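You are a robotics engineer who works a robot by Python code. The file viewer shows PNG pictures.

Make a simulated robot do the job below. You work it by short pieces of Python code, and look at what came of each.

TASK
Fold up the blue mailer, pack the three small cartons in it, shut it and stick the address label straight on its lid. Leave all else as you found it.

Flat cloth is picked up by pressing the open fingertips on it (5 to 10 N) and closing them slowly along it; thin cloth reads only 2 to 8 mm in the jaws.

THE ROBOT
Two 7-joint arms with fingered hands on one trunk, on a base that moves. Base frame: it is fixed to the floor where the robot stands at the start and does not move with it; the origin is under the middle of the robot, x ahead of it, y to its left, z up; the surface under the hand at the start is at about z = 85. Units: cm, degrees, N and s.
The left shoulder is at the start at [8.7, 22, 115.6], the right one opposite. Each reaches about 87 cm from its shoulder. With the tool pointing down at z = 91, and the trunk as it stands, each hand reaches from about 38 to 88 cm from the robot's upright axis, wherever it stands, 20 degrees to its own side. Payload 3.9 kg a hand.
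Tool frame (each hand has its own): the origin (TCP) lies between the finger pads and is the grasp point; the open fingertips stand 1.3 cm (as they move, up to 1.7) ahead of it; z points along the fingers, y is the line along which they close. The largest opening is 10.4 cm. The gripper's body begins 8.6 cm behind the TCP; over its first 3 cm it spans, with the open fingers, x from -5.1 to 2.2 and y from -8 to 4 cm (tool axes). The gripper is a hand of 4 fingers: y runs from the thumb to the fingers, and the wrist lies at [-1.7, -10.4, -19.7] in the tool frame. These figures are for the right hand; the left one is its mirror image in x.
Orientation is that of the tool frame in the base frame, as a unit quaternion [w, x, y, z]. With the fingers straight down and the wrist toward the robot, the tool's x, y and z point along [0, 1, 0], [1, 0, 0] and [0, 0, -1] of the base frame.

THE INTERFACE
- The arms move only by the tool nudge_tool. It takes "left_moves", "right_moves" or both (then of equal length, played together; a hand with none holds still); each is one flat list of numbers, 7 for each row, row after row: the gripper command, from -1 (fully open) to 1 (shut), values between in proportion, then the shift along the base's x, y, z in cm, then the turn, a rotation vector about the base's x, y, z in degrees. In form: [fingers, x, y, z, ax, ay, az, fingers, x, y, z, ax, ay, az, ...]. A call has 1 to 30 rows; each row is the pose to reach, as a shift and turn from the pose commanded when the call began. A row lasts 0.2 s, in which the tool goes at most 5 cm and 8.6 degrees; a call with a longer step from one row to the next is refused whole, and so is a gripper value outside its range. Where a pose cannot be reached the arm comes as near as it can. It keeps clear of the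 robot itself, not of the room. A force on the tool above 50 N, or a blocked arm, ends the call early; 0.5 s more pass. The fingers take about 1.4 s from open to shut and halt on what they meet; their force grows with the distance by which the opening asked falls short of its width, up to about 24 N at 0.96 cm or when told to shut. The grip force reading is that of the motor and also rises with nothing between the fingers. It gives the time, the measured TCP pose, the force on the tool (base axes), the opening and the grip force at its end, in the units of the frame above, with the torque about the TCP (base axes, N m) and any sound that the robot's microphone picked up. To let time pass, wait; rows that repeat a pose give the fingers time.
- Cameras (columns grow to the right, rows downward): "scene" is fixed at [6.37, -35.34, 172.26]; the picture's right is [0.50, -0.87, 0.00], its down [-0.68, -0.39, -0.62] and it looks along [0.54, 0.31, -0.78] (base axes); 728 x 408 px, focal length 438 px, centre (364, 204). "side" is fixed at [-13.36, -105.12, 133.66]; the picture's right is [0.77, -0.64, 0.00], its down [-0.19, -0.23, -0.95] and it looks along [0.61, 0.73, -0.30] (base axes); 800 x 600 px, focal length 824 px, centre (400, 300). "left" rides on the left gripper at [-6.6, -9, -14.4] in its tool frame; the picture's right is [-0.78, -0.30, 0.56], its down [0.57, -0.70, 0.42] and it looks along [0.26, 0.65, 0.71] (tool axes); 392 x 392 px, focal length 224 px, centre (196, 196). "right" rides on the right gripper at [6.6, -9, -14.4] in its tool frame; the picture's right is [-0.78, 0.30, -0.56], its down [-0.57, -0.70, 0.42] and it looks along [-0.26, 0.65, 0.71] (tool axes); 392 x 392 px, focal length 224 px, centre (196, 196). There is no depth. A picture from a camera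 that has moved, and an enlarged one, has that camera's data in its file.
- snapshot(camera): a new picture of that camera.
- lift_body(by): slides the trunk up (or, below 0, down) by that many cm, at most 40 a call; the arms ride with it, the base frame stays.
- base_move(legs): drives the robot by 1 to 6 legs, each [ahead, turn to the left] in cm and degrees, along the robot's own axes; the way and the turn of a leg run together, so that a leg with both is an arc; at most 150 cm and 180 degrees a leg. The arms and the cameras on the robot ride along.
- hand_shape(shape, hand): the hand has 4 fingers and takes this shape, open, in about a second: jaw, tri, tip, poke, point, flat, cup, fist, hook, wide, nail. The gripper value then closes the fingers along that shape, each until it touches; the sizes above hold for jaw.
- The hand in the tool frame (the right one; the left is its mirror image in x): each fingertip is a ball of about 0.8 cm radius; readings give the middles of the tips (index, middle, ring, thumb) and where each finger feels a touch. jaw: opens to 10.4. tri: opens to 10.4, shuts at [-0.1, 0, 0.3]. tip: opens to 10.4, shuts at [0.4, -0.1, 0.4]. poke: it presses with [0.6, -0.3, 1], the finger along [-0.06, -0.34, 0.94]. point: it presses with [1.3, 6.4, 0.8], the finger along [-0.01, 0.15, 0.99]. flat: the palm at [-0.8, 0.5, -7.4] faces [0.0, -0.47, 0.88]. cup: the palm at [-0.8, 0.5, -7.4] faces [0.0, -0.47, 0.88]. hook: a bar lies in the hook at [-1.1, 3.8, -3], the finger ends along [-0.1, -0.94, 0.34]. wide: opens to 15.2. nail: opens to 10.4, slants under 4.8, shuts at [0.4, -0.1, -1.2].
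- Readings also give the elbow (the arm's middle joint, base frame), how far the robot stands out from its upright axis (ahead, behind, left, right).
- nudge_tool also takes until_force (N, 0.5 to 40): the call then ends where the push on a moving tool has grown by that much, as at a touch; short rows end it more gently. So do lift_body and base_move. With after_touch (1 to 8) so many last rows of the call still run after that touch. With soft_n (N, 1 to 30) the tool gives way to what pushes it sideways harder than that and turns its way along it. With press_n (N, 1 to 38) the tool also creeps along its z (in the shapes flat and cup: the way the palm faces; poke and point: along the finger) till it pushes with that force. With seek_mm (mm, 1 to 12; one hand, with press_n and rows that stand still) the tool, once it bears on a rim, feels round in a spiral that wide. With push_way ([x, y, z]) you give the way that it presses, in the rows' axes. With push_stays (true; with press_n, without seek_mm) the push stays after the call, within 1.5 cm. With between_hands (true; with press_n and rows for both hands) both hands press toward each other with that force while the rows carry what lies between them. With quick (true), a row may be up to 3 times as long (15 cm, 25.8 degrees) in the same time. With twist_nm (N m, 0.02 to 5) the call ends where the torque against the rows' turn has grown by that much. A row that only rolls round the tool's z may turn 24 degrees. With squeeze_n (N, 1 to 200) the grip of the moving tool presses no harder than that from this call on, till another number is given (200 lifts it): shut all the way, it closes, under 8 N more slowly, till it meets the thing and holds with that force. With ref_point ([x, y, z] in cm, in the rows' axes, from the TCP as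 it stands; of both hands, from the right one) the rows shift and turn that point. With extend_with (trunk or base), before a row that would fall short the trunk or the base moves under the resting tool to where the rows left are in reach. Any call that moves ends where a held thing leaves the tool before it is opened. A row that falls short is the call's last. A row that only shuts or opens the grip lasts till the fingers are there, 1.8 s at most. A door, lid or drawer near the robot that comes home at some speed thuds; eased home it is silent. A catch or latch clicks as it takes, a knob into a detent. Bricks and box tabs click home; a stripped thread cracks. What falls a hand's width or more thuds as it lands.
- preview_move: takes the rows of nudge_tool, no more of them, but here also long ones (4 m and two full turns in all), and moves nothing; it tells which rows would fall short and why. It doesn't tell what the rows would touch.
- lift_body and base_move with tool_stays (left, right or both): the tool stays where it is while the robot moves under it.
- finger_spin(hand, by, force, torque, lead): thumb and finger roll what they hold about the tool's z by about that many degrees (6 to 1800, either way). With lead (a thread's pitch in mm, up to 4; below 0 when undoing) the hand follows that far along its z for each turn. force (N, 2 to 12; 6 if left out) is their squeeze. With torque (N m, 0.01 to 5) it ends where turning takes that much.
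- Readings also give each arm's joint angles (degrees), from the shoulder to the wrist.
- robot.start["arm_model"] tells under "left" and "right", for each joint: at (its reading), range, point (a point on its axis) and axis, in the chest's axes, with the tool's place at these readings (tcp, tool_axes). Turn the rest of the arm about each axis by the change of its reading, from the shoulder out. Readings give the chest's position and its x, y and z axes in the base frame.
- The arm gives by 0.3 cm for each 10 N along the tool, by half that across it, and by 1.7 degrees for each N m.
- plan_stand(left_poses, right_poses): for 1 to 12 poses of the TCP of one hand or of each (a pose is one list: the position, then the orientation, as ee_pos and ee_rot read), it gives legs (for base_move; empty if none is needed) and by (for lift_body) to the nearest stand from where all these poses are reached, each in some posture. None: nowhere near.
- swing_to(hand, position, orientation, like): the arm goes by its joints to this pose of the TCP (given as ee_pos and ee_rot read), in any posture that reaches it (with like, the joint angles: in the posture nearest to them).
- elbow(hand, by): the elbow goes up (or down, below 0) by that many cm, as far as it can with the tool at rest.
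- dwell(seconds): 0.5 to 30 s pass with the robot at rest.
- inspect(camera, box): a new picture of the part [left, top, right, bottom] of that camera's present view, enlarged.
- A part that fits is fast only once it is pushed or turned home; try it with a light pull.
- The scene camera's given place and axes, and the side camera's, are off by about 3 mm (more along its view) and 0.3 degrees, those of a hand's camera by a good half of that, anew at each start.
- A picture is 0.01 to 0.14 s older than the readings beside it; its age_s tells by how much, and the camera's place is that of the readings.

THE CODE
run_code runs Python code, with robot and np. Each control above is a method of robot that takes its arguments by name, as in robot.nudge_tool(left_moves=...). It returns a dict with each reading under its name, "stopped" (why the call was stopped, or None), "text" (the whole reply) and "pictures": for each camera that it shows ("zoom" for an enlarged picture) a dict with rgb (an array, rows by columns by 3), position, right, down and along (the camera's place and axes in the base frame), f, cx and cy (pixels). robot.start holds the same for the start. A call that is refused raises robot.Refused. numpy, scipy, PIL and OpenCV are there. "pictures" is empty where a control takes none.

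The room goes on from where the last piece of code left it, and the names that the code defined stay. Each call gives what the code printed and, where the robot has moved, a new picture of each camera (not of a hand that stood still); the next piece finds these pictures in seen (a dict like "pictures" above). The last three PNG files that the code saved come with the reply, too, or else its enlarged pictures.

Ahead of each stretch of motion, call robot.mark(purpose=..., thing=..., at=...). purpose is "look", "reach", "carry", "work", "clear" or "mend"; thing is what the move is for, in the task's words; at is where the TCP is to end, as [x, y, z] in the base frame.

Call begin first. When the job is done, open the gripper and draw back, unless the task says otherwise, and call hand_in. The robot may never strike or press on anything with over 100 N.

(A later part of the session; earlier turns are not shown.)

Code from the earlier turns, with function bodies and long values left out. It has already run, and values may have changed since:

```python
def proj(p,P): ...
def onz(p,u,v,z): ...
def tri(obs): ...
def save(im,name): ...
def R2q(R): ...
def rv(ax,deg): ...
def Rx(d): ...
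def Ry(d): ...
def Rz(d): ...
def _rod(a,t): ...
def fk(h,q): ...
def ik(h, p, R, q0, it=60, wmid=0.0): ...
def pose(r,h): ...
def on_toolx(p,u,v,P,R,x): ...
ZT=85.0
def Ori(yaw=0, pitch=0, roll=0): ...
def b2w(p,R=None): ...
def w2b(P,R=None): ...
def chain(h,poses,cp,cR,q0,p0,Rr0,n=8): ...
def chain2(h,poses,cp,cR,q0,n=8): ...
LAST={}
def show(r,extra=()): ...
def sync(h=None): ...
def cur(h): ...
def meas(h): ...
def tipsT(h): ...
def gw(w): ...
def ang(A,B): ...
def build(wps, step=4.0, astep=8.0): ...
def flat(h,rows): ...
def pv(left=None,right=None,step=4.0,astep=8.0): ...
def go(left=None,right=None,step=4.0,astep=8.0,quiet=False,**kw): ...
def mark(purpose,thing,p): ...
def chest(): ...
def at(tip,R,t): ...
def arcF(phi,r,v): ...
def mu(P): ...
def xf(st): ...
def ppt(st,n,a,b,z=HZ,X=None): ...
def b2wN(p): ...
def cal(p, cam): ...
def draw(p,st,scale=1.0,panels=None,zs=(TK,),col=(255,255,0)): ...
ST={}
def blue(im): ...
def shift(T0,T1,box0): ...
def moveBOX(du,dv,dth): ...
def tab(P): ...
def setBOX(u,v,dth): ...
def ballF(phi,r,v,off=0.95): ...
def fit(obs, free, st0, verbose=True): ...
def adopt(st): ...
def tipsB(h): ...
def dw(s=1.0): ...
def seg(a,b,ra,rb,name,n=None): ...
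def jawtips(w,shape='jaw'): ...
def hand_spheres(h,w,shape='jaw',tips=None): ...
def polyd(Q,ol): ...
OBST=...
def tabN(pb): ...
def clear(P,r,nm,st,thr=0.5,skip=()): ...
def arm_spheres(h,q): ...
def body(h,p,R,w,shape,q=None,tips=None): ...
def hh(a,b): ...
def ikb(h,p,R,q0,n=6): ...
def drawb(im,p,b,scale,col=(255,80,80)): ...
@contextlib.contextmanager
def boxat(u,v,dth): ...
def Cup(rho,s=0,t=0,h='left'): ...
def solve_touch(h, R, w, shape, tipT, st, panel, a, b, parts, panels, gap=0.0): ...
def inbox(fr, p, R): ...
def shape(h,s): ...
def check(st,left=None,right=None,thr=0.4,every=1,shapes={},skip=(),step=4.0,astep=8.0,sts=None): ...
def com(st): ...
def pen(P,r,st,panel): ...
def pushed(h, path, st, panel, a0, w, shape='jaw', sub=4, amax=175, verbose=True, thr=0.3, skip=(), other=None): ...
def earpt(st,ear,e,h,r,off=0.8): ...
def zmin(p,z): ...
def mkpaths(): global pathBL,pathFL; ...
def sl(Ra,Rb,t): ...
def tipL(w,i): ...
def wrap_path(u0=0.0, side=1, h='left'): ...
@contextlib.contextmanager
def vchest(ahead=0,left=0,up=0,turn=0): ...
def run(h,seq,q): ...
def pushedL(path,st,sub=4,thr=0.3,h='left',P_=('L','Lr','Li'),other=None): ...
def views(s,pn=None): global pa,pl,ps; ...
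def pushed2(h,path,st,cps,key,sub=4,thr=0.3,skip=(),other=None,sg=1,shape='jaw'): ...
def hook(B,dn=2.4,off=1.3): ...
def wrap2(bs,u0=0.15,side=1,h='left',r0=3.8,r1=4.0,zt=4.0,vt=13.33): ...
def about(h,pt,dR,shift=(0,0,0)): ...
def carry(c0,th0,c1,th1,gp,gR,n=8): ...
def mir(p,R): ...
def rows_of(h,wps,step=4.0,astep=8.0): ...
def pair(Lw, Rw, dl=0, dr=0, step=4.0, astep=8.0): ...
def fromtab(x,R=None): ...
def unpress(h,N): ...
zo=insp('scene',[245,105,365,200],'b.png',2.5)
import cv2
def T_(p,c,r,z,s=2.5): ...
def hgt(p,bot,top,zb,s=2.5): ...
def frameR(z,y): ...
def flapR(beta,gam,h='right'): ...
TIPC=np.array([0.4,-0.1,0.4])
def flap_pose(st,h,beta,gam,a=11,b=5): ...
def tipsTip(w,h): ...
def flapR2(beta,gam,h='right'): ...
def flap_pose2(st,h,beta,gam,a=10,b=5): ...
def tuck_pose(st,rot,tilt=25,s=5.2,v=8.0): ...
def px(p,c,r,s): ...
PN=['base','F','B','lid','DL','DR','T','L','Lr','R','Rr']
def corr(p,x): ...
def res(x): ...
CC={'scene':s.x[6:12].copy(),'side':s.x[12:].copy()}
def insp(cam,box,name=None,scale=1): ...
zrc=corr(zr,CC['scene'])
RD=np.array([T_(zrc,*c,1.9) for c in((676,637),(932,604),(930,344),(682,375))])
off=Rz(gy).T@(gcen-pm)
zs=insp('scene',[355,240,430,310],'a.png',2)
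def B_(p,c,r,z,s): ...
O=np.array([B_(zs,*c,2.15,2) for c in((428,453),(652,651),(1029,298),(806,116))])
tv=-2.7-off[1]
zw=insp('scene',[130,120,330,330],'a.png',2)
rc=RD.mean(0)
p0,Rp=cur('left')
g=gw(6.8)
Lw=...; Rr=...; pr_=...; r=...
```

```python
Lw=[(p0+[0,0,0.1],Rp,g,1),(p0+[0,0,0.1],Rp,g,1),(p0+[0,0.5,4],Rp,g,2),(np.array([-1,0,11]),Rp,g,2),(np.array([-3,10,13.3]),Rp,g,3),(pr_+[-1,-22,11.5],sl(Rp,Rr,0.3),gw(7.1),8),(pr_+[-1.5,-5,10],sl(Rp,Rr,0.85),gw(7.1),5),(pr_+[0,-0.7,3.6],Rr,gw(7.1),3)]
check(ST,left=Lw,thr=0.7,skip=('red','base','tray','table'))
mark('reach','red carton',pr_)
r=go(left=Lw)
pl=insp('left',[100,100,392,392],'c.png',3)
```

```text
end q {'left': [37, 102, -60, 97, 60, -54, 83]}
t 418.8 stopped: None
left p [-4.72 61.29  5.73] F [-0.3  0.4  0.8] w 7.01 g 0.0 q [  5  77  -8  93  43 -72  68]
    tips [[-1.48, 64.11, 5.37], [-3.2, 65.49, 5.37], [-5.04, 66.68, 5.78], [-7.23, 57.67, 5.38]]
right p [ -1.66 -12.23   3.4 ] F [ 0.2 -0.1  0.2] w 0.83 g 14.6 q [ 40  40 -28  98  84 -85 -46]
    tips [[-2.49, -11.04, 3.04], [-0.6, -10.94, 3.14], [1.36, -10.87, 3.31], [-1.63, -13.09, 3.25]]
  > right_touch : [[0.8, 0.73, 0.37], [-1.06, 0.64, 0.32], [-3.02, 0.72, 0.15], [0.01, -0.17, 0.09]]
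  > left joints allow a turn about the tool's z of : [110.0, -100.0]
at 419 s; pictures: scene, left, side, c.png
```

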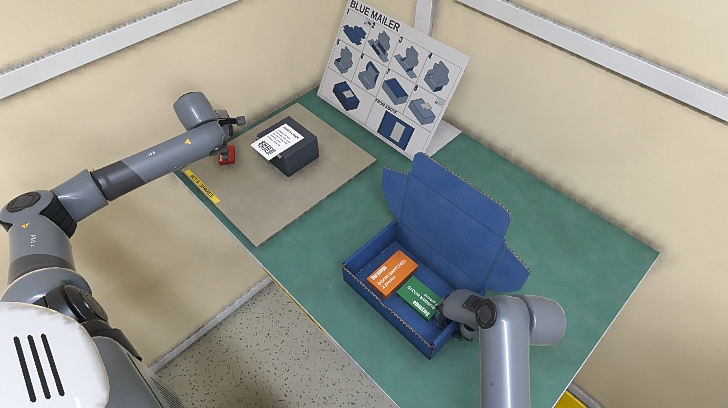

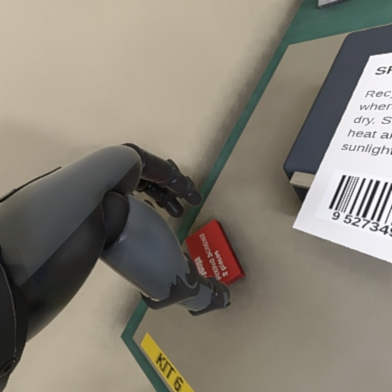

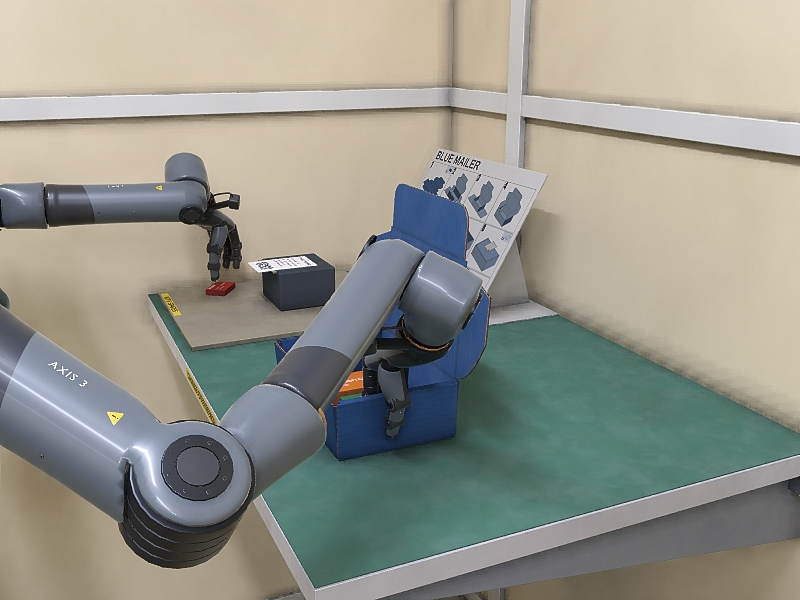

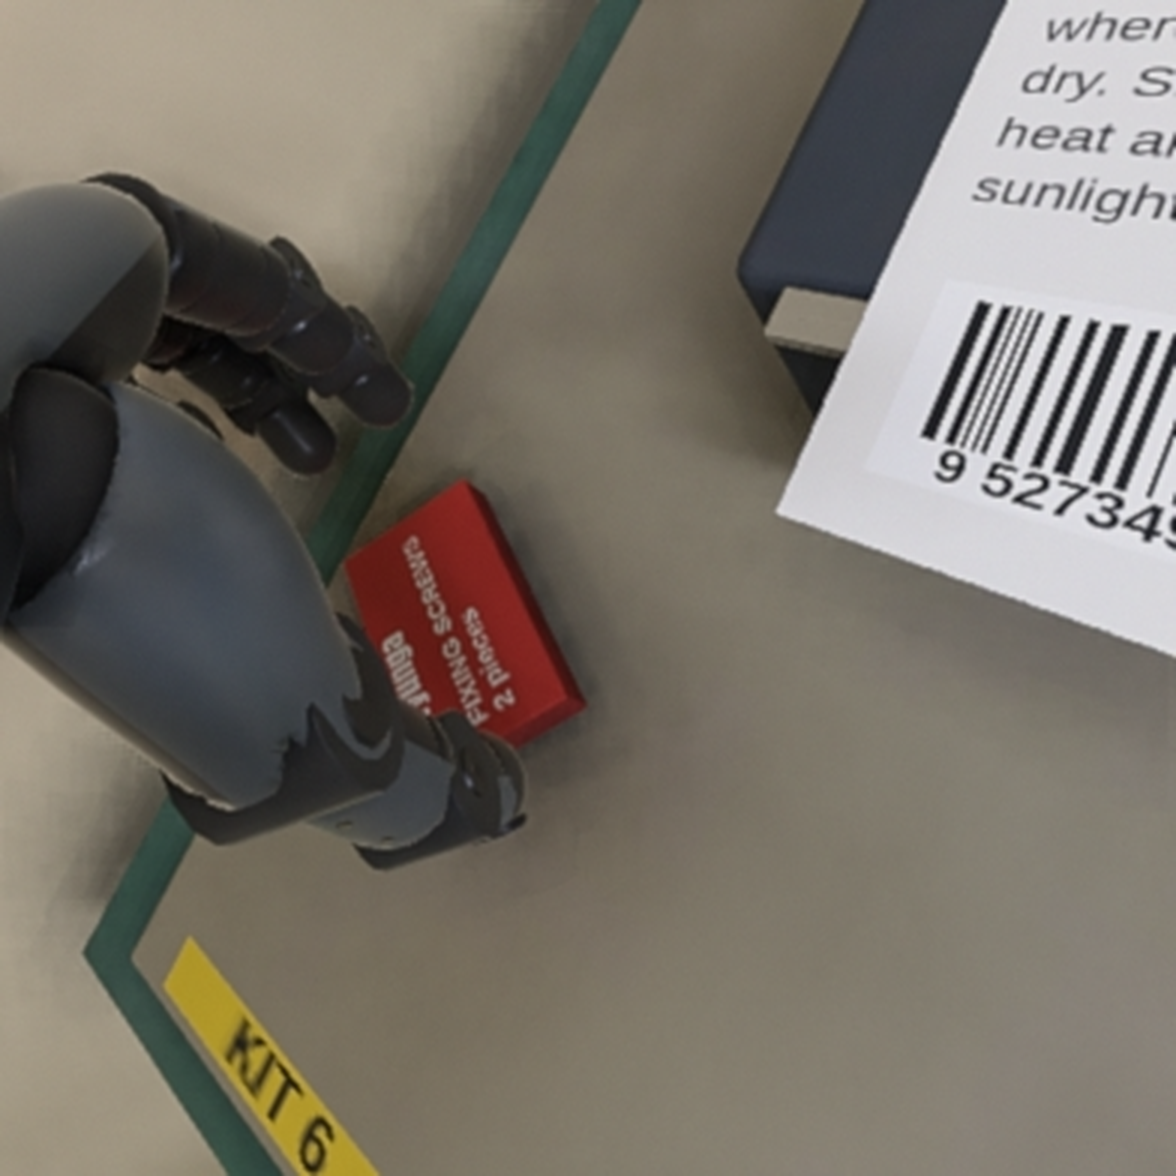

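```python
zoc=corr(zo,CC['scene'])
for nm,a,b in(('red near-right top',(932,604),(566,693)),('red far-right top',(930,344),(466,481)),('red far-left',(682,375),(344,561)),('red near-right bottom',(948,653),(587,707)),('label FL',(1215,338),(776,513)),('lip L',(1301,222),(765,330))):
    X,e=tri([px(zrc,*a,2.5),px(pl,*b,3)]);print(nm,tab(X).round(2),np.round(e,2))
rq=np.array([T_(pl,*c,2.0,3) for c in((566,693),(466,481),(344,561))]);print(rq.round(2))
rc2=(rq[0]+rq[2])/2;print(rc2.round(2),rc.round(2))
print('table edge',T_(pl,84,951,0,3).round(2),T_(pl,600,2,0,3).round(2))
plab1=robot.snapshot(camera='left')['pictures']['left'];save(cv2.resize(plab1['rgb'],None,fx=3,fy=3,interpolation=cv2.INTER_CUBIC),'a.png')
```

```text
red near-right top [-7.61 62.69  2.24] [0.27 0.27]
red far-right top [-4.63 66.72  3.09] [0.25 0.25]
red far-left [-7.72 68.96  3.  ] [0.18 0.18]
red near-right bottom [-7.67 62.62  1.22] [0.29 0.29]
label FL [-3.84 58.43  8.2 ] [0.3 0.3]
lip L [-1.15 59.99  7.63] [0.27 0.27]
[[-7.81 63.02  2.  ]
 [-4.64 67.78  2.  ]
 [-7.83 70.07  2.  ]]
[-7.82 66.55  2.  ] [-7.31 66.31  1.9 ]
table edge [-20.87  73.51   0.  ] [12.07 73.5   0.  ]
at 419 s; pictures: a.png
```

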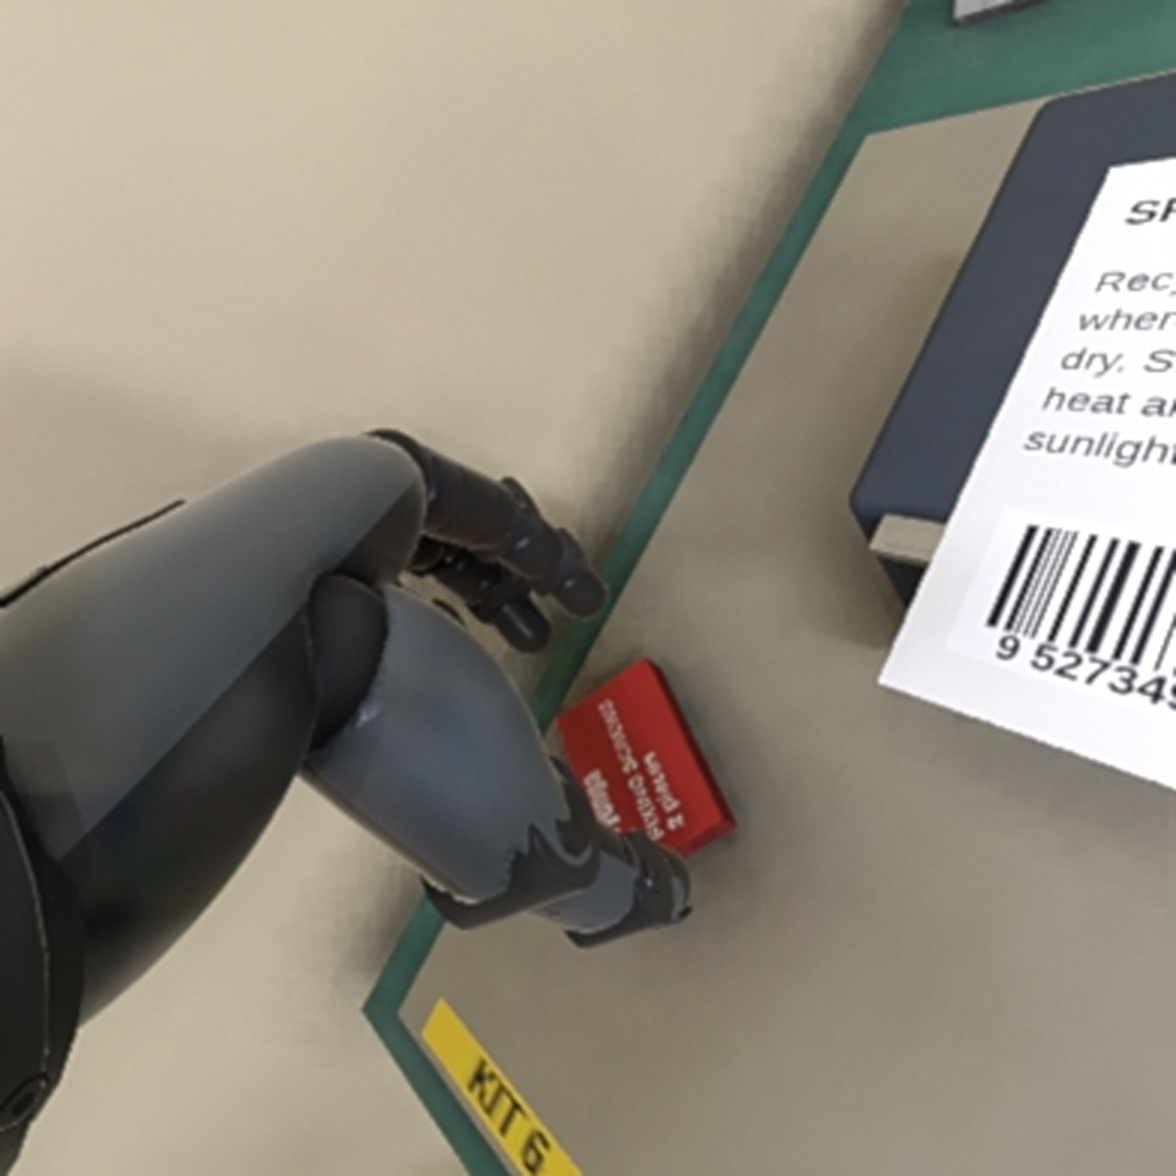

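```python
pr_,Rr=fromtab(np.array([-7.72,66.4,2.1]),Ori(56))
r=go(left=[(pr_+[0,0,1.4],Rr,gw(7.1),3),(pr_,Rr,gw(7.1),3)],until_force=2.5)
p0,_=meas('left')
if p0[2]<2.4:
    p0,_=cur('left')
    r=go(left=[(p0+[0,0,0.03],Rr,1.0,1),(p0+[0,0,0.03],Rr,1.0,3)],squeeze_n=8)
```

```text
t 420.7 stopped: None
left p [-5.21 62.3   2.15] F [-1.  -0.2  0.1] w 6.98 g 0.1 q [  4  75  -9  91  40 -68  68]
    tips [[-1.97, 65.12, 1.8], [-3.65, 66.43, 1.78], [-5.53, 67.68, 2.21], [-7.72, 58.67, 1.78]]
right p [ -1.67 -12.23   3.41] F [ 0.4  1.1 -0.9] w 0.83 g 15.0 q [ 40  40 -28  98  84 -85 -46]
    tips [[-2.51, -11.05, 3.05], [-0.62, -10.95, 3.15], [1.34, -10.87, 3.32], [-1.65, -13.1, 3.26]]
  > left_touch : [None, [1.06, 4.26, 1.35], None, None]
  > right_touch : [[0.82, 0.71, 0.34], [-1.1, 0.72, 0.25], [-3.09, 0.71, 0.08], [0.03, -0.16, 0.09]]
  > left joints allow a turn about the tool's z of : [100.0, -90.0]
t 422.2 stopped: None
left p [-5.23 62.1   2.22] F [ 0.1 -0.3  2.2] w 5.52 g 8.2 q [  4  75  -9  91  40 -68  68]
    tips [[-2.42, 64.44, 1.81], [-4.11, 65.69, 1.82], [-6.13, 66.42, 2.19], [-7.26, 59.08, 1.89]]
right p [ -1.68 -12.26   3.41] F [-0.1 -0.1 -0.2] w 0.83 g 15.0 q [ 40  40 -28  98  84 -85 -46]
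    tips [[-2.51, -11.08, 3.05], [-0.62, -10.98, 3.15], [1.34, -10.9, 3.32], [-1.66, -13.13, 3.26]]
  > left_mean force : [0.07, 0.12, 2.05]
  > left_touch : [[-0.96, 2.87, 0.42], [1.1, 2.96, 0.43], None, [-0.1, -3.15, 0.47]]
  > right_mean force : [-0.1, 0.18, -0.2]
  > right_touch : [[0.72, 0.72, 0.38], [-1.07, 0.66, 0.24], [-2.97, 0.65, 0.09], [-0.06, -0.19, 0.11]]
  > left joints allow a turn about the tool's z of : [100.0, -90.0]
at 422 s; pictures: scene, left, side
```

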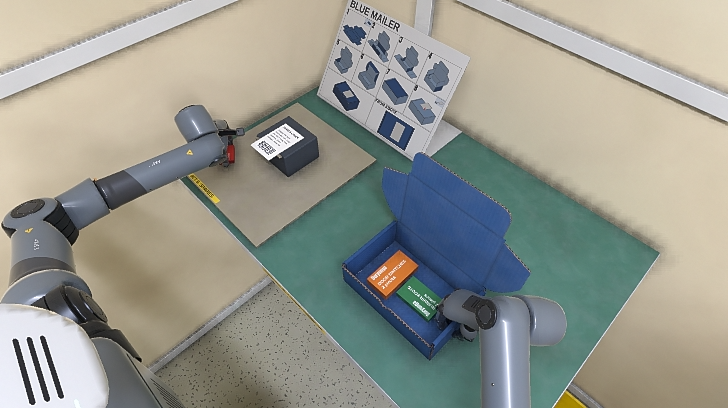

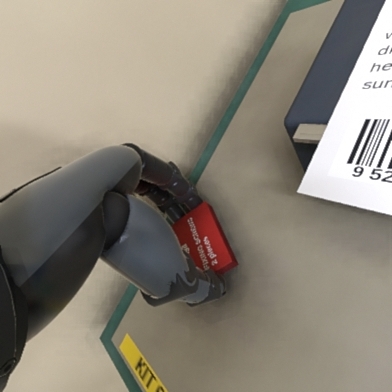

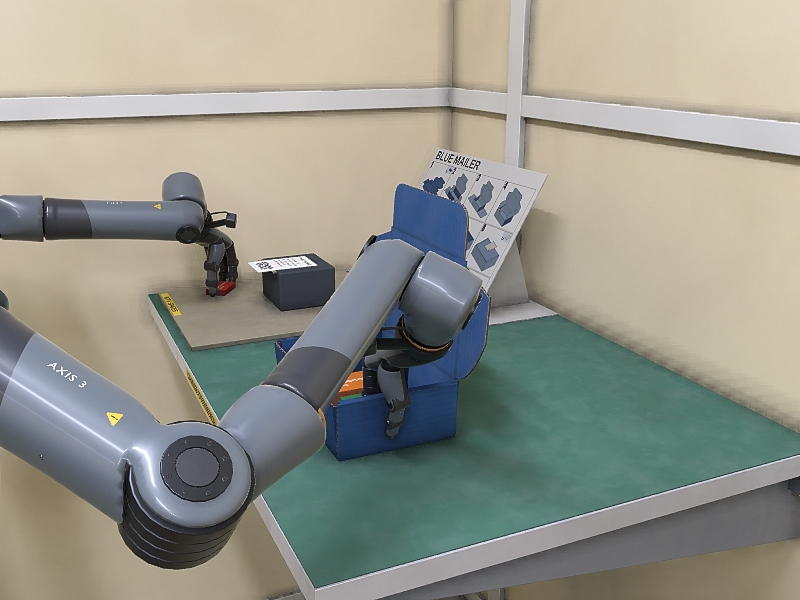

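```python
plab2=robot.snapshot(camera='left')['pictures']['left'];save(cv2.resize(plab2['rgb'],None,fx=3,fy=3,interpolation=cv2.INTER_CUBIC),'a.png')
p0,Rr=cur('left');Rp=Ori(0);tg=np.array([0.45,5.1,3.4])
Lw=[(p0+[0,-0.4,3],Rr,1.0,2),(p0+[-1.5,-3,10],sl(Rr,Rp,0.1),1.0,2),(p0+[-1.5,-9,11.3],sl(Rr,Rp,0.3),1.0,2),(np.array([-5,36,13.3]),sl(Rr,Rp,0.8),1.0,5),(np.array([-1,11,12.4]),Rp,1.0,7),(np.array([0.2,5.8,10.5]),Rp,1.0,2),(tg+[0,0,1.1],Rp,1.0,3)]
check(ST,left=[(p,R,gw(5.8),n) for p,R,g,n in Lw],thr=0.8,skip=('red','tray','table','wallL'))
mark('carry','red carton',tg)
r=go(left=Lw)
if not r['stopped']:
    r=go(left=[(tg-[0,0,0.1],Rp,1.0,3)],until_force=2.0)
```

```text
end q {'left': [54, 48, -63, 114, 34, -81, 76]}
t 427.4 stopped: None
left p [0.47 5.18 4.41] F [ 0.4 -0.7  0.2] w 5.36 g 8.3 q [ 49  44 -56 113  30 -84  70]
    tips [[3.98, 4.18, 3.98], [4.06, 6.29, 3.99], [3.52, 8.38, 4.35], [-3.12, 5.13, 4.09]]
right p [ -1.67 -12.24   3.4 ] F [-0.3  0.6 -0.3] w 0.81 g 14.8 q [ 40  40 -28  98  85 -85 -46]
    tips [[-2.51, -11.06, 3.04], [-0.62, -10.96, 3.14], [1.34, -10.88, 3.31], [-1.68, -12.98, 3.21]]
  > left_touch : [[-1.05, 2.96, 0.31], [1.14, 3.0, 0.39], None, [0.02, -3.03, 0.31]]
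  > right_touch : [[0.75, 0.67, 0.45], [-1.02, 0.72, 0.29], [-2.98, 0.7, 0.1], [0.0, -0.2, 0.21]]
  > left joints allow a turn about the tool's z of : [230.0, -100.0]
ended early/short in chunk 0
t 428.6 stopped: stopped in row 3 (left hand): the force on the tool changed by as much as was asked; the commanded pose now lies on the row's line, as far along as the tool got
left p [0.58 5.11 3.62] F [0.1 0.3 1.2] w 5.36 g 7.7 q [ 48  43 -57 113  29 -83  71]
    tips [[4.1, 4.11, 3.2], [4.03, 6.15, 3.25], [3.64, 8.3, 3.57], [-3.0, 5.06, 3.29]]
right p [ -1.67 -12.25   3.39] F [-0.4 -0.3  0.7] w 0.79 g 14.9 q [ 40  40 -28  98  85 -85 -46]
    tips [[-2.51, -11.07, 3.03], [-0.62, -10.96, 3.13], [1.34, -10.89, 3.3], [-1.68, -12.99, 3.2]]
  > left_touch : [[-1.06, 3.01, 0.39], [1.0, 3.09, 0.56], None, [-0.01, -2.95, 0.29]]
  > right_touch : [[0.69, 0.74, 0.35], [-1.1, 0.7, 0.28], [-3.1, 0.68, 0.06], [0.01, -0.15, 0.22]]
  > left joints allow a turn about the tool's z of : [230.0, -100.0]
  > stopped in row 3 (left hand) : the force on the tool changed by as much as was asked; the commanded pose now lies on the row's line, as far along as the tool got
at 429 s; pictures: scene, left, side, a.png
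```

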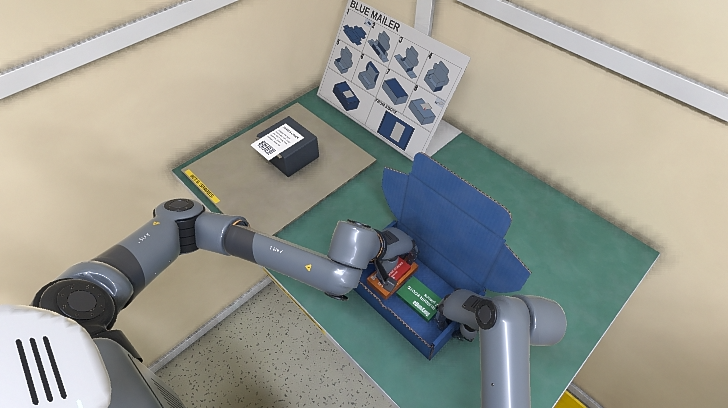

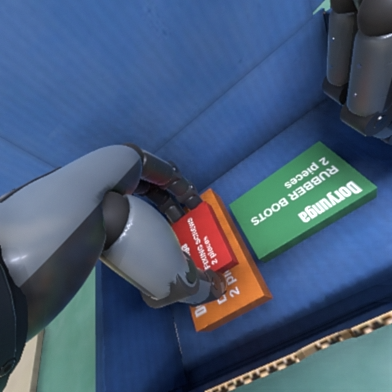

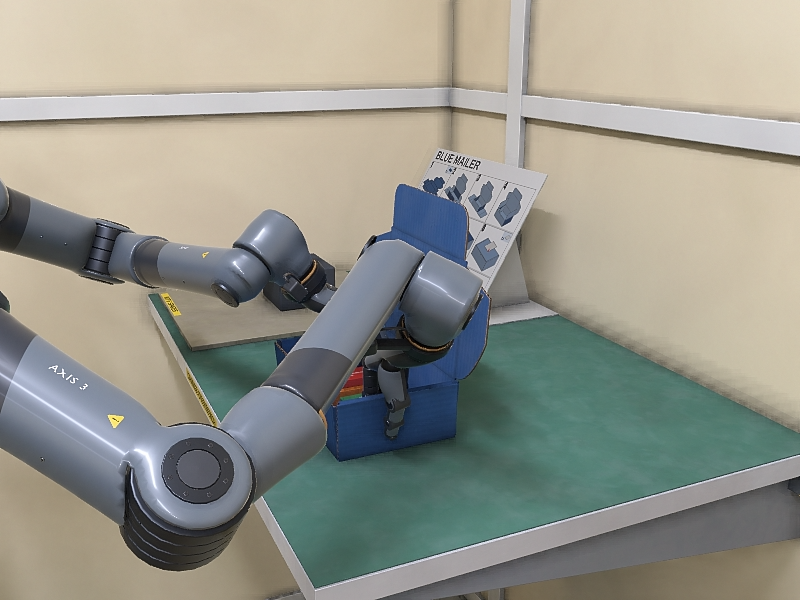

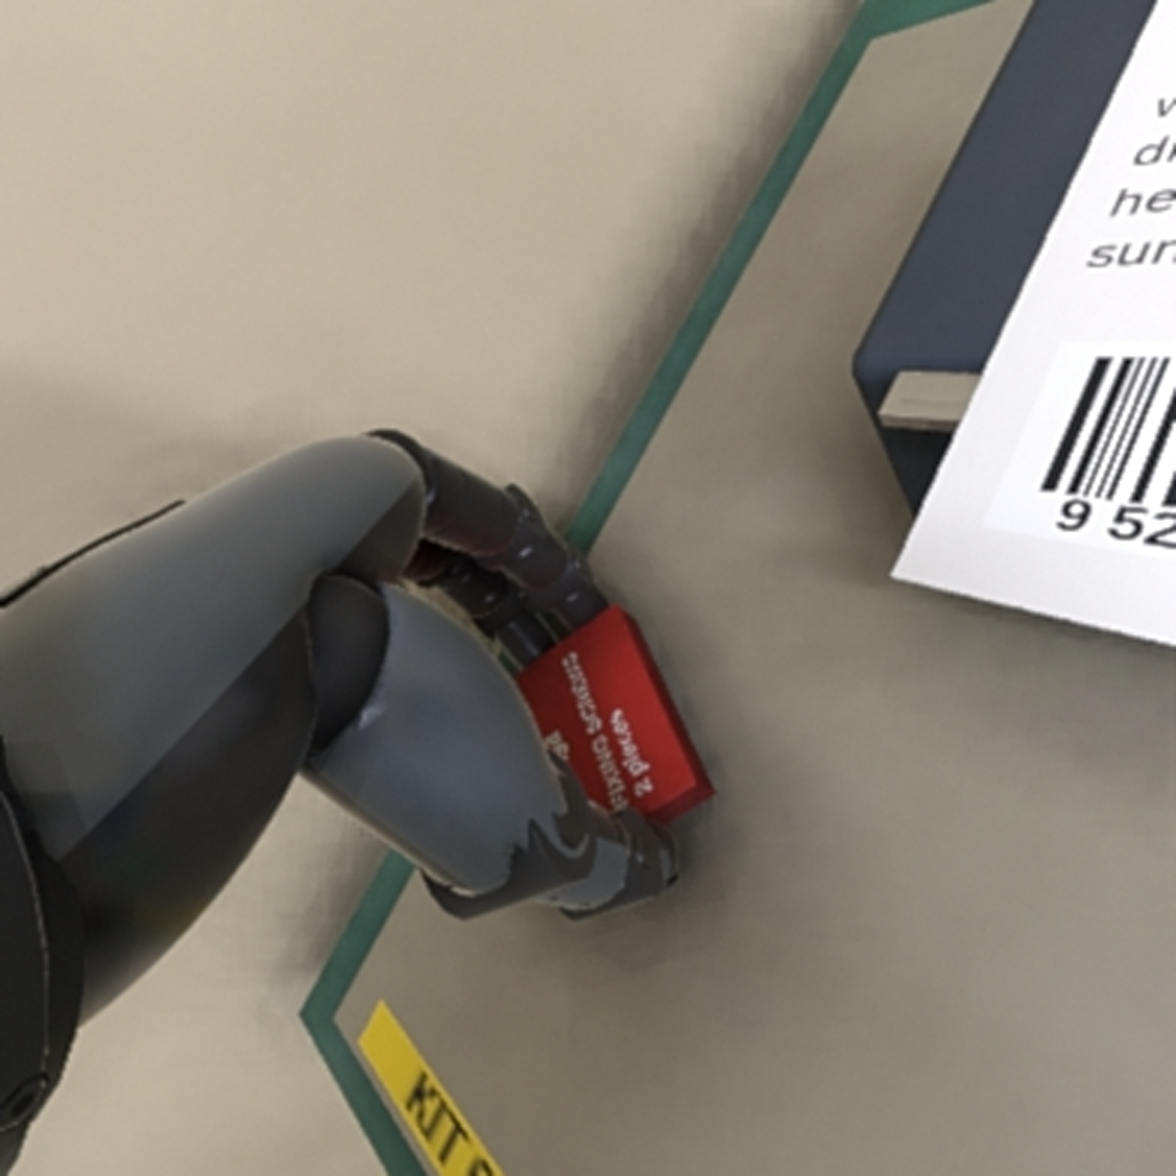

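```python
X,e=tri([px(plab1,879,682,3),px(plab2,890,575,3)]);print('label FL',tab(X).round(2),np.round(e,2))
X,e=tri([px(plab1,869,546,3),px(plab2,879,411,3)]);print('lip',tab(X).round(2),np.round(e,2))
OBST['red']=([0,0,-9],[0,0,-9])
def tuck_pose(st,rot,tilt=45,s=5.15,v=9.0):
    P=ppt(st,'T',30.85+s,v);R=Ry(-rot)@Rx(-tilt)@Ori(0)
    return at(P,R,TIPC*[-1,1,1]),R
RB=body('right',*meas('right'),0.8,'jaw',np.array(LAST['right_joint angles']))
for tilt in(35,45,55):
    q=np.array(LAST['left_joint angles']);print('tilt',tilt)
    for T_a,lid,rot in((0,0,12),(20,0,40),(45,-1,60),(70,-3,72),(95,-6,80),(122,-10,84)):
        st=dict(ST,T=T_a,lid=lid);p,R=tuck_pose(st,rot,tilt);q,ep,er=ikb('left',p,R,q);b=body('left',p,R,0.3,'tip',q,tipsTip(0.3,'left'))
        print('  T',T_a,p.round(1),q.round(),round(ep,1),{k:v for k,v in clear(*b,st,2.0).items() if k[0] not in('index3','thumb3') and (k[1]!='T' or v<0.6)})
```

```text
label FL [-4.3  58.26  8.98] [0.02 0.02]
lip [-1.89 59.52  8.65] [0.01 0.01]
tilt 35
  T 0 [10.   9.6 28.2] [ 53.  52. -27. 105.  60. -63.  59.] 0.0 {}
  T 20 [ 8.2  9.6 28.1] [ 34.  50. -24. 118.  27. -39.  62.] 0.0 {('index2', 'T'): 0.4}
  T 45 [ 6.5  9.6 27.1] [ 20.  38. -21. 117.   1. -19.  59.] 0.0 {('index2', 'T'): 0.5}
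  T 70 [ 5.7  9.6 25.4] [ 13.  26. -18. 112. -10.  -2.  53.] 0.0 {}
  T 95 [ 6.   9.6 23.4] [ 11.  19. -16. 106. -14.  11.  46.] 0.0 {}
  T 122 [ 7.2  9.6 21.1] [ 12.  15. -14.  98. -14.  20.  41.] 0.0 {('fore', 'F'): 0.9, ('wrist', 'F'): 0.9, ('fore', 'FL'): 0.8, ('wrist', 'FL'): 0.8, ('fore', 'L'): 0.5, ('wrist', 'L'): 0.5, ('fore', 'Lr'): 0.8, ('wrist', 'Lr'): 0.8, ('fore', 'Li'): 1.3, ('wrist', 'Li'): 1.3}
tilt 45
  T 0 [10.   9.6 28.2] [ 48.  52. -23. 105.  65. -56.  58.] 0.0 {}
  T 20 [ 8.2  9.6 28. ] [ 31.  49. -20. 116.  40. -31.  54.] 0.0 {('index2', 'T'): 0.5}
  T 45 [ 6.6  9.6 27. ] [ 21.  41. -20. 116.  25. -10.  46.] 0.0 {('index2', 'T'): 0.5}
  T 70 [ 5.8  9.6 25.4] [ 16.  37. -21. 112.  19.   5.  39.] 0.0 {}
  T 95 [ 6.1  9.6 23.3] [ 16.  35. -23. 105.  17.  18.  33.] 0.0 {}
  T 122 [ 7.3  9.6 21.1] [ 18.  34. -25.  98.  17.  27.  31.] 0.0 {}
tilt 55
  T 0 [10.   9.6 28.1] [ 44.  51. -20. 104.  72. -49.  56.] 0.0 {}
  T 20 [ 8.3  9.6 27.9] [ 30.  49. -18. 113.  60. -24.  41.] 0.0 {('index2', 'T'): 0.5}
  T 45 [ 6.7  9.6 27. ] [ 26.  55. -26. 114.  64.   3.  25.] 0.0 {}
  T 70 [ 5.9  9.6 25.3] [ 28.  60. -37. 111.  59.  23.  22.] 0.0 {}
  T 95 [ 6.2  9.6 23.3] [ 31.  58. -44. 104.  52.  35.  22.] 0.0 {}
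  T 122 [ 7.4  9.6 21.1] [ 34.  55. -49.  96.  48.  43.  22.] 0.0 {}
at 429 s; pictures: none, as the robot has not moved
```

```python
pT0,RT0=tuck_pose(ST,12,43);pre=pT0-4.8*RT0[:,2];print(pT0,pre)
p0,Rp=cur('left');g=gw(7.0)
Lw=[(p0+[0,0,0.1],Rp,g,1),(p0+[0,0,0.1],Rp,g,1),(p0+[-0.2,0.2,3],Rp,g,2),(np.array([-1,6.5,12]),Rp,g,3),(np.array([-0.5,11.5,24]),sl(Rp,RT0,0.5),g,4),(np.array([3.5,14.5,31.5]),sl(Rp,RT0,0.9),g,3),(pre,RT0,g,2)]
check(ST,left=Lw,thr=1.0,skip=('base',))
mark('reach','lid tuck of the blue mailer',pT0)
r=go(left=Lw,quiet=True)
r=shape('left','tip');show(r);print(tipsT('left'))
```

```text
[10.16989965  9.56534082 28.1592626 ] [ 9.44002612 12.83893295 31.59304757]
end q {'left': [55, 65, -29, 105, 77, -52, 58]}
t 433.2 stopped: None
left p [ 9.42 12.73 31.66] F [-0.4  0.5  0.7] w 9.08 g 0.1 q [ 48  48 -13 104  66 -67  53]
    tips [[14.98, 11.72, 33.4], [8.59, 16.4, 33.84], [8.42, 18.25, 33.04], [3.63, 12.66, 30.36]]
right p [ -1.66 -12.25   3.39] F [-0.7  0.1  0.2] w 0.79 g 14.9 q [ 40  41 -28  98  85 -86 -46]
    tips [[-2.5, -11.07, 3.03], [-0.61, -10.96, 3.13], [1.35, -10.89, 3.3], [-1.67, -12.99, 3.2]]
  > right_touch : [[0.75, 0.75, 0.36], [-1.14, 0.7, 0.35], [-3.0, 0.69, 0.09], [0.0, -0.26, 0.2]]
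[[-1.13  5.8   0.28]
 [ 1.11 -0.36 -4.19]
 [ 2.97 -0.69 -4.91]
 [ 0.01 -5.93  0.11]]
at 434 s; pictures: scene, left, side
```

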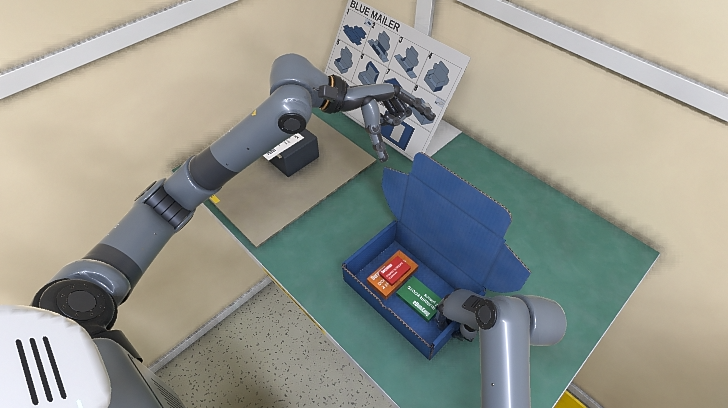

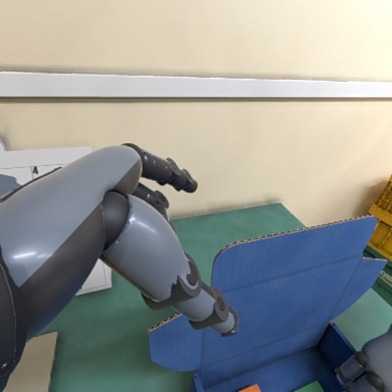

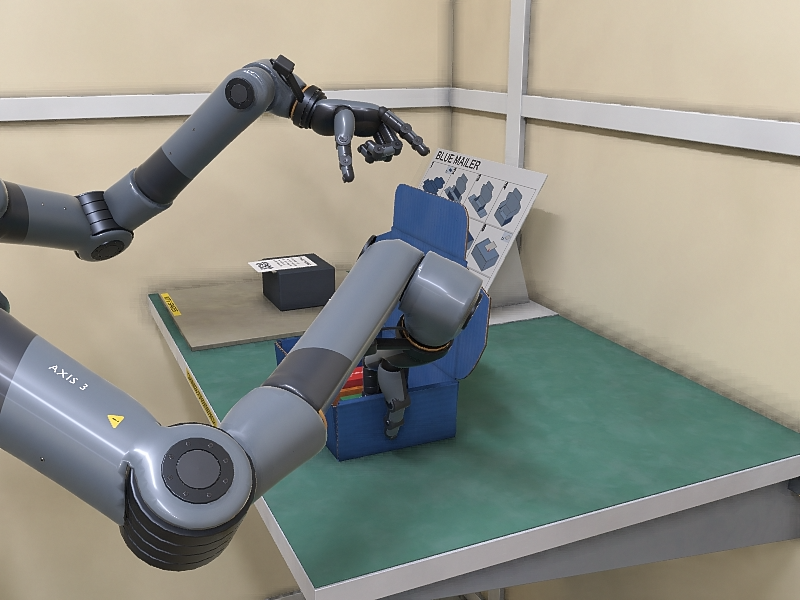

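```python
pl=robot.snapshot(camera='left')['pictures']['left'];save(draw(pl,ST,3,PN),'a.png')
zd=insp('side',[290,80,450,200]);im=cv2.resize(zd['rgb'],None,fx=1.5,fy=1.5)
P,r_,nm=body('left',*meas('left'),10.4,'tip',None,tipsT('left'))
for p,rr,n in zip(b2wN(P),r_,nm):
    if n[:3] in('mid','rin','ind','thu'):
        uv=proj(zd,p)*1.5;cv2.circle(im,tuple(int(x) for x in uv),int(rr*zd['f']*1.5/((p-zd['position'])@zd['along'])),(255,255,0) if n[:3] in('mid','rin') else (255,0,0),1)
save(im,'b.png')
```

```text
at 437 s; pictures: a.png, b.png
```

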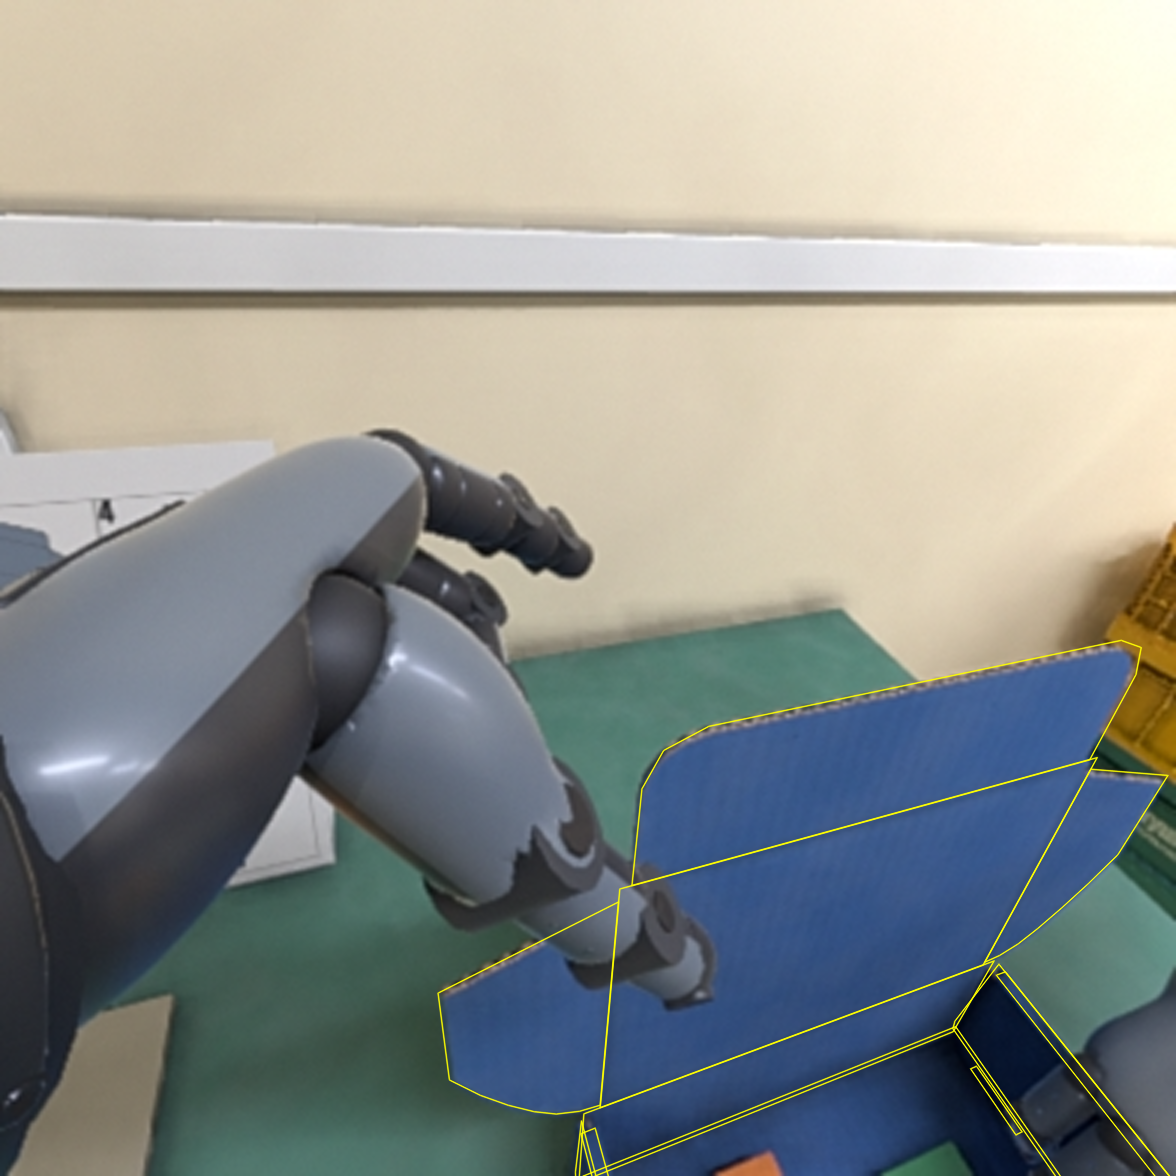

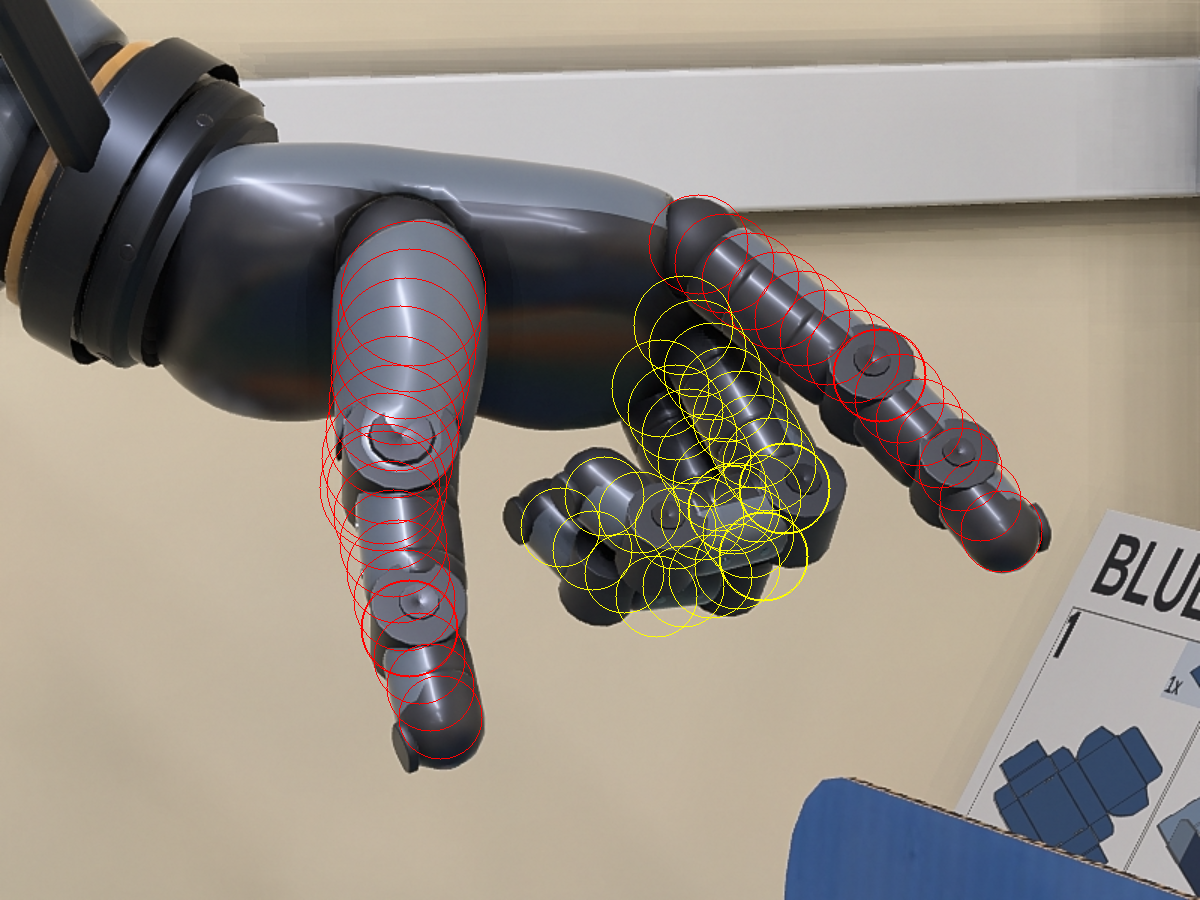

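```python
def tipsTip(w,h):
    t=jawtips(w).copy();t[0][0]=0.55+0.056*w;t[3][0]=0.25*(1-w/10.4);t[1]=[-1.11,-0.36,-4.19];t[2]=[-2.97,-0.69,-4.91]
    return t*([-1,1,1] if h=='left' else 1)
pR,RR=cur('right');print(pR,meas('right')[0])
Lw=[(pT0-1.5*RT0[:,2],RT0,gw(5),3),(pT0,RT0,gw(2.5),2),(pT0,RT0,1.0,1),(pT0,RT0,1.0,2)]
Rw=[(pR,RR,1.0,3),(pR-[0,0,0.3],RR,1.0,2)]
r=go(**pair(Lw,Rw),squeeze_n=22)
```

```text
[ -1.48991821 -12.35076166   3.27      ] [ -1.65997904 -12.24709065   3.39      ]
t 442.7 stopped: None
left p [ 9.84  9.57 28.16] F [-1.1 -0.6  0.1] w 0.0 g 22.2 q [ 47  45 -18 104  60 -64  56]
    tips [[10.27, 8.76, 28.41], [8.98, 13.94, 31.23], [8.71, 16.09, 30.53], [8.77, 9.43, 27.84]]
right p [ -1.63 -12.42   3.25] F [-0.4 -0.1  3.3] w 0.77 g 22.1 q [ 40  40 -28  98  85 -85 -46]
    tips [[-2.47, -11.24, 2.89], [-0.58, -11.13, 3.0], [1.45, -11.09, 3.02], [-1.62, -13.14, 3.24]]
  > left_mean force : [-1.06, -0.7, -0.16]
  > left_touch : [[-0.84, -0.08, 0.33], None, None, [0.07, -0.57, 0.27]]
  > right_mean force : [-0.64, -0.05, 3.45]
  > right_touch : [[0.8, 0.84, 0.35], [-1.13, 0.69, 0.33], [-3.0, 0.67, 0.15], [0.03, -0.26, 0.04]]
  > left joints allow a turn about the tool's z of : [110.0, -130.0]
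  > right joints allow a turn about the tool's z of : [150.0, -140.0]
at 443 s; pictures: scene, left, side
```

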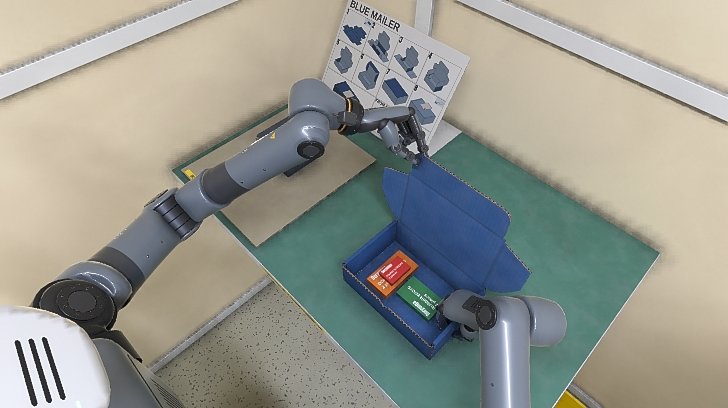

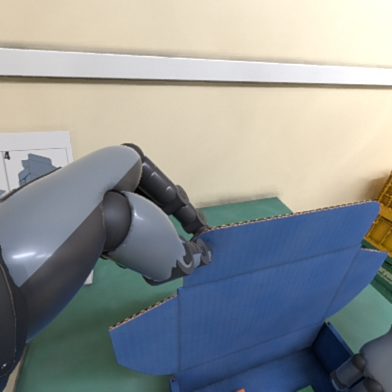

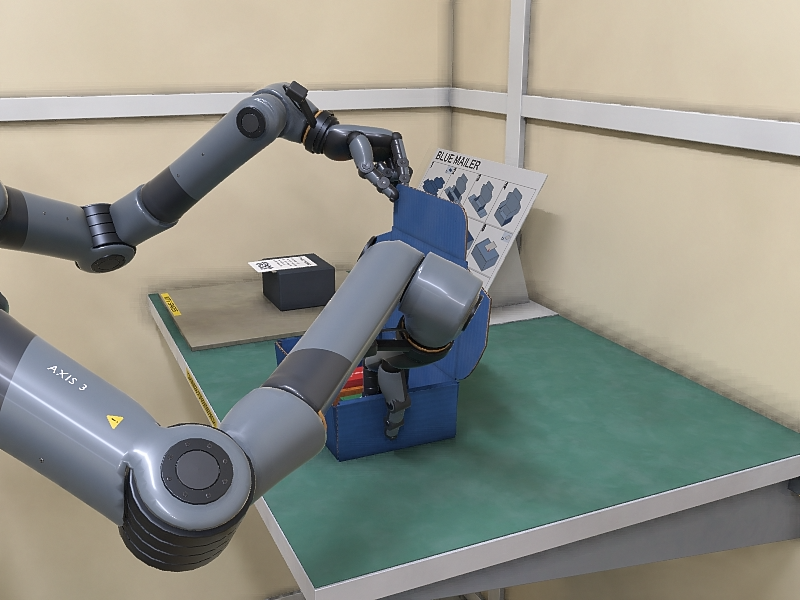

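```python
tt=tipsT('left');print(tt);dy=tt[0]-tt[3];print(dy,np.linalg.norm(dy),(tt[0]+tt[3])/2)
PM=(tt[0]+tt[3])/2*[-1,1,1]   # pinch middle, right-hand convention
def RC(h,k=1.0):
    a=np.degrees(np.arctan2(-dy[0],dy[1]))*k;return Rz(a if h=='left' else -a)
print(RC('left')[:,1])
def tuck_pose(st,rot,tilt=43,s=5.15,v=9.1,k=1):
    P=ppt(st,'T',30.85+s,v);R=Ry(-rot)@Rx(-tilt)@Ori(0)@RC('left',k).T
    return at(P,R,PM*[-1,1,1]),R
TP=tt.copy()
pm=(tipsB('left')[0]+tipsB('left')[3])/2;print('pinch',pm,ppt(ST,'T',30.85+5.15,9.1))
for tilt,k in((43,0.5),(50,0.6),(55,0.7)):
    q=np.array(LAST['left_joint angles']);print('tilt',tilt,k)
    for T_a,lid,rot in((20,0,36),(45,-1,56),(70,-3,70),(95,-6,78),(122,-10,82)):
        st=dict(ST,T=T_a,lid=lid);p,R=tuck_pose(st,rot,tilt,k=k);q,ep,er=ikb('left',p,R,q);b=body('left',p,R,0.3,'tip',q,TP)
        n=xf(st)['T'][0][:,2];mis=np.degrees(np.arccos(abs(n@(R@dy))/np.linalg.norm(dy)))
        print('  T',T_a,p.round(1),q.round(),round(ep,1),'mis',round(mis),{k:v for k,v in clear(*b,st,2.0).items() if k[0] not in('index3','thumb3') and (k[1]!='T' or v<0.5)})
```

```text
[[-0.7   0.46  0.44]
 [ 1.03 -0.2  -5.31]
 [ 3.04 -0.59 -6.31]
 [-0.03 -1.11  0.16]]
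[-0.67  1.57  0.28] 1.7297976760303502 [-0.365 -0.325  0.3  ]
[-0.39250476  0.91974997  0.        ]
pinch [ 9.52047158  9.09759549 28.1240359 ] [10.07618951  9.1        28.1191607 ]
tilt 43 0.5
  T 20 [ 8.4  9.6 28. ] [ 33.  42. -18. 117.  34. -49.  65.] 0.0 mis 25 {('index2', 'T'): 0.3}
  T 45 [ 6.7  9.6 27.1] [ 21.  35. -17. 119.  15. -27.  60.] 0.0 mis 22 {('index2', 'T'): 0.3}
  T 70 [ 5.9  9.6 25.5] [ 14.  27. -17. 114.   6.  -8.  53.] 0.0 mis 17 {}
  T 95 [ 6.2  9.6 23.5] [ 12.  23. -17. 108.   3.   6.  48.] 0.0 mis 16 {}
  T 122 [ 7.4  9.6 21.2] [ 13.  21. -18. 101.   3.  15.  45.] 0.0 mis 29 {('fore', 'F'): 1.8, ('wrist', 'F'): 1.8, ('fore', 'FL'): 1.8, ('wrist', 'FL'): 1.8, ('fore', 'L'): 1.5, ('wrist', 'L'): 1.5, ('fore', 'Lr'): 1.7, ('wrist', 'Lr'): 1.7}
tilt 50 0.6
  T 20 [ 8.4  9.6 28. ] [ 31.  40. -15. 116.  41. -46.  64.] 0.0 mis 25 {('index2', 'T'): 0.3}
  T 45 [ 6.8  9.6 27. ] [ 21.  35. -16. 118.  28. -24.  55.] 0.0 mis 21 {('index2', 'T'): 0.4}
  T 70 [ 6.   9.6 25.4] [ 16.  33. -18. 114.  24.  -4.  46.] 0.0 mis 15 {}
  T 95 [ 6.2  9.6 23.4] [ 15.  32. -21. 108.  23.   9.  41.] 0.0 mis 14 {}
  T 122 [ 7.5  9.6 21.2] [ 17.  32. -24. 101.  23.  19.  39.] 0.0 mis 28 {}
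tilt 55 0.7
  T 20 [ 8.4  9.6 27.9] [ 31.  39. -13. 115.  46. -44.  63.] 0.0 mis 23 {('index2', 'T'): 0.3}
  T 45 [ 6.8  9.6 27. ] [ 21.  36. -14. 117.  38. -22.  51.] 0.0 mis 20 {('index2', 'T'): 0.4}
  T 70 [ 6.   9.6 25.4] [ 17.  38. -19. 114.  38.  -2.  41.] 0.0 mis 14 {}
  T 95 [ 6.3  9.6 23.4] [ 18.  40. -25. 109.  38.  13.  37.] 0.0 mis 13 {}
  T 122 [ 7.6  9.6 21.2] [ 21.  41. -30. 101.  38.  23.  36.] 0.0 mis 28 {('ring2', 'DL'): 1.9}
at 443 s; pictures: none, as the robot has not moved
```

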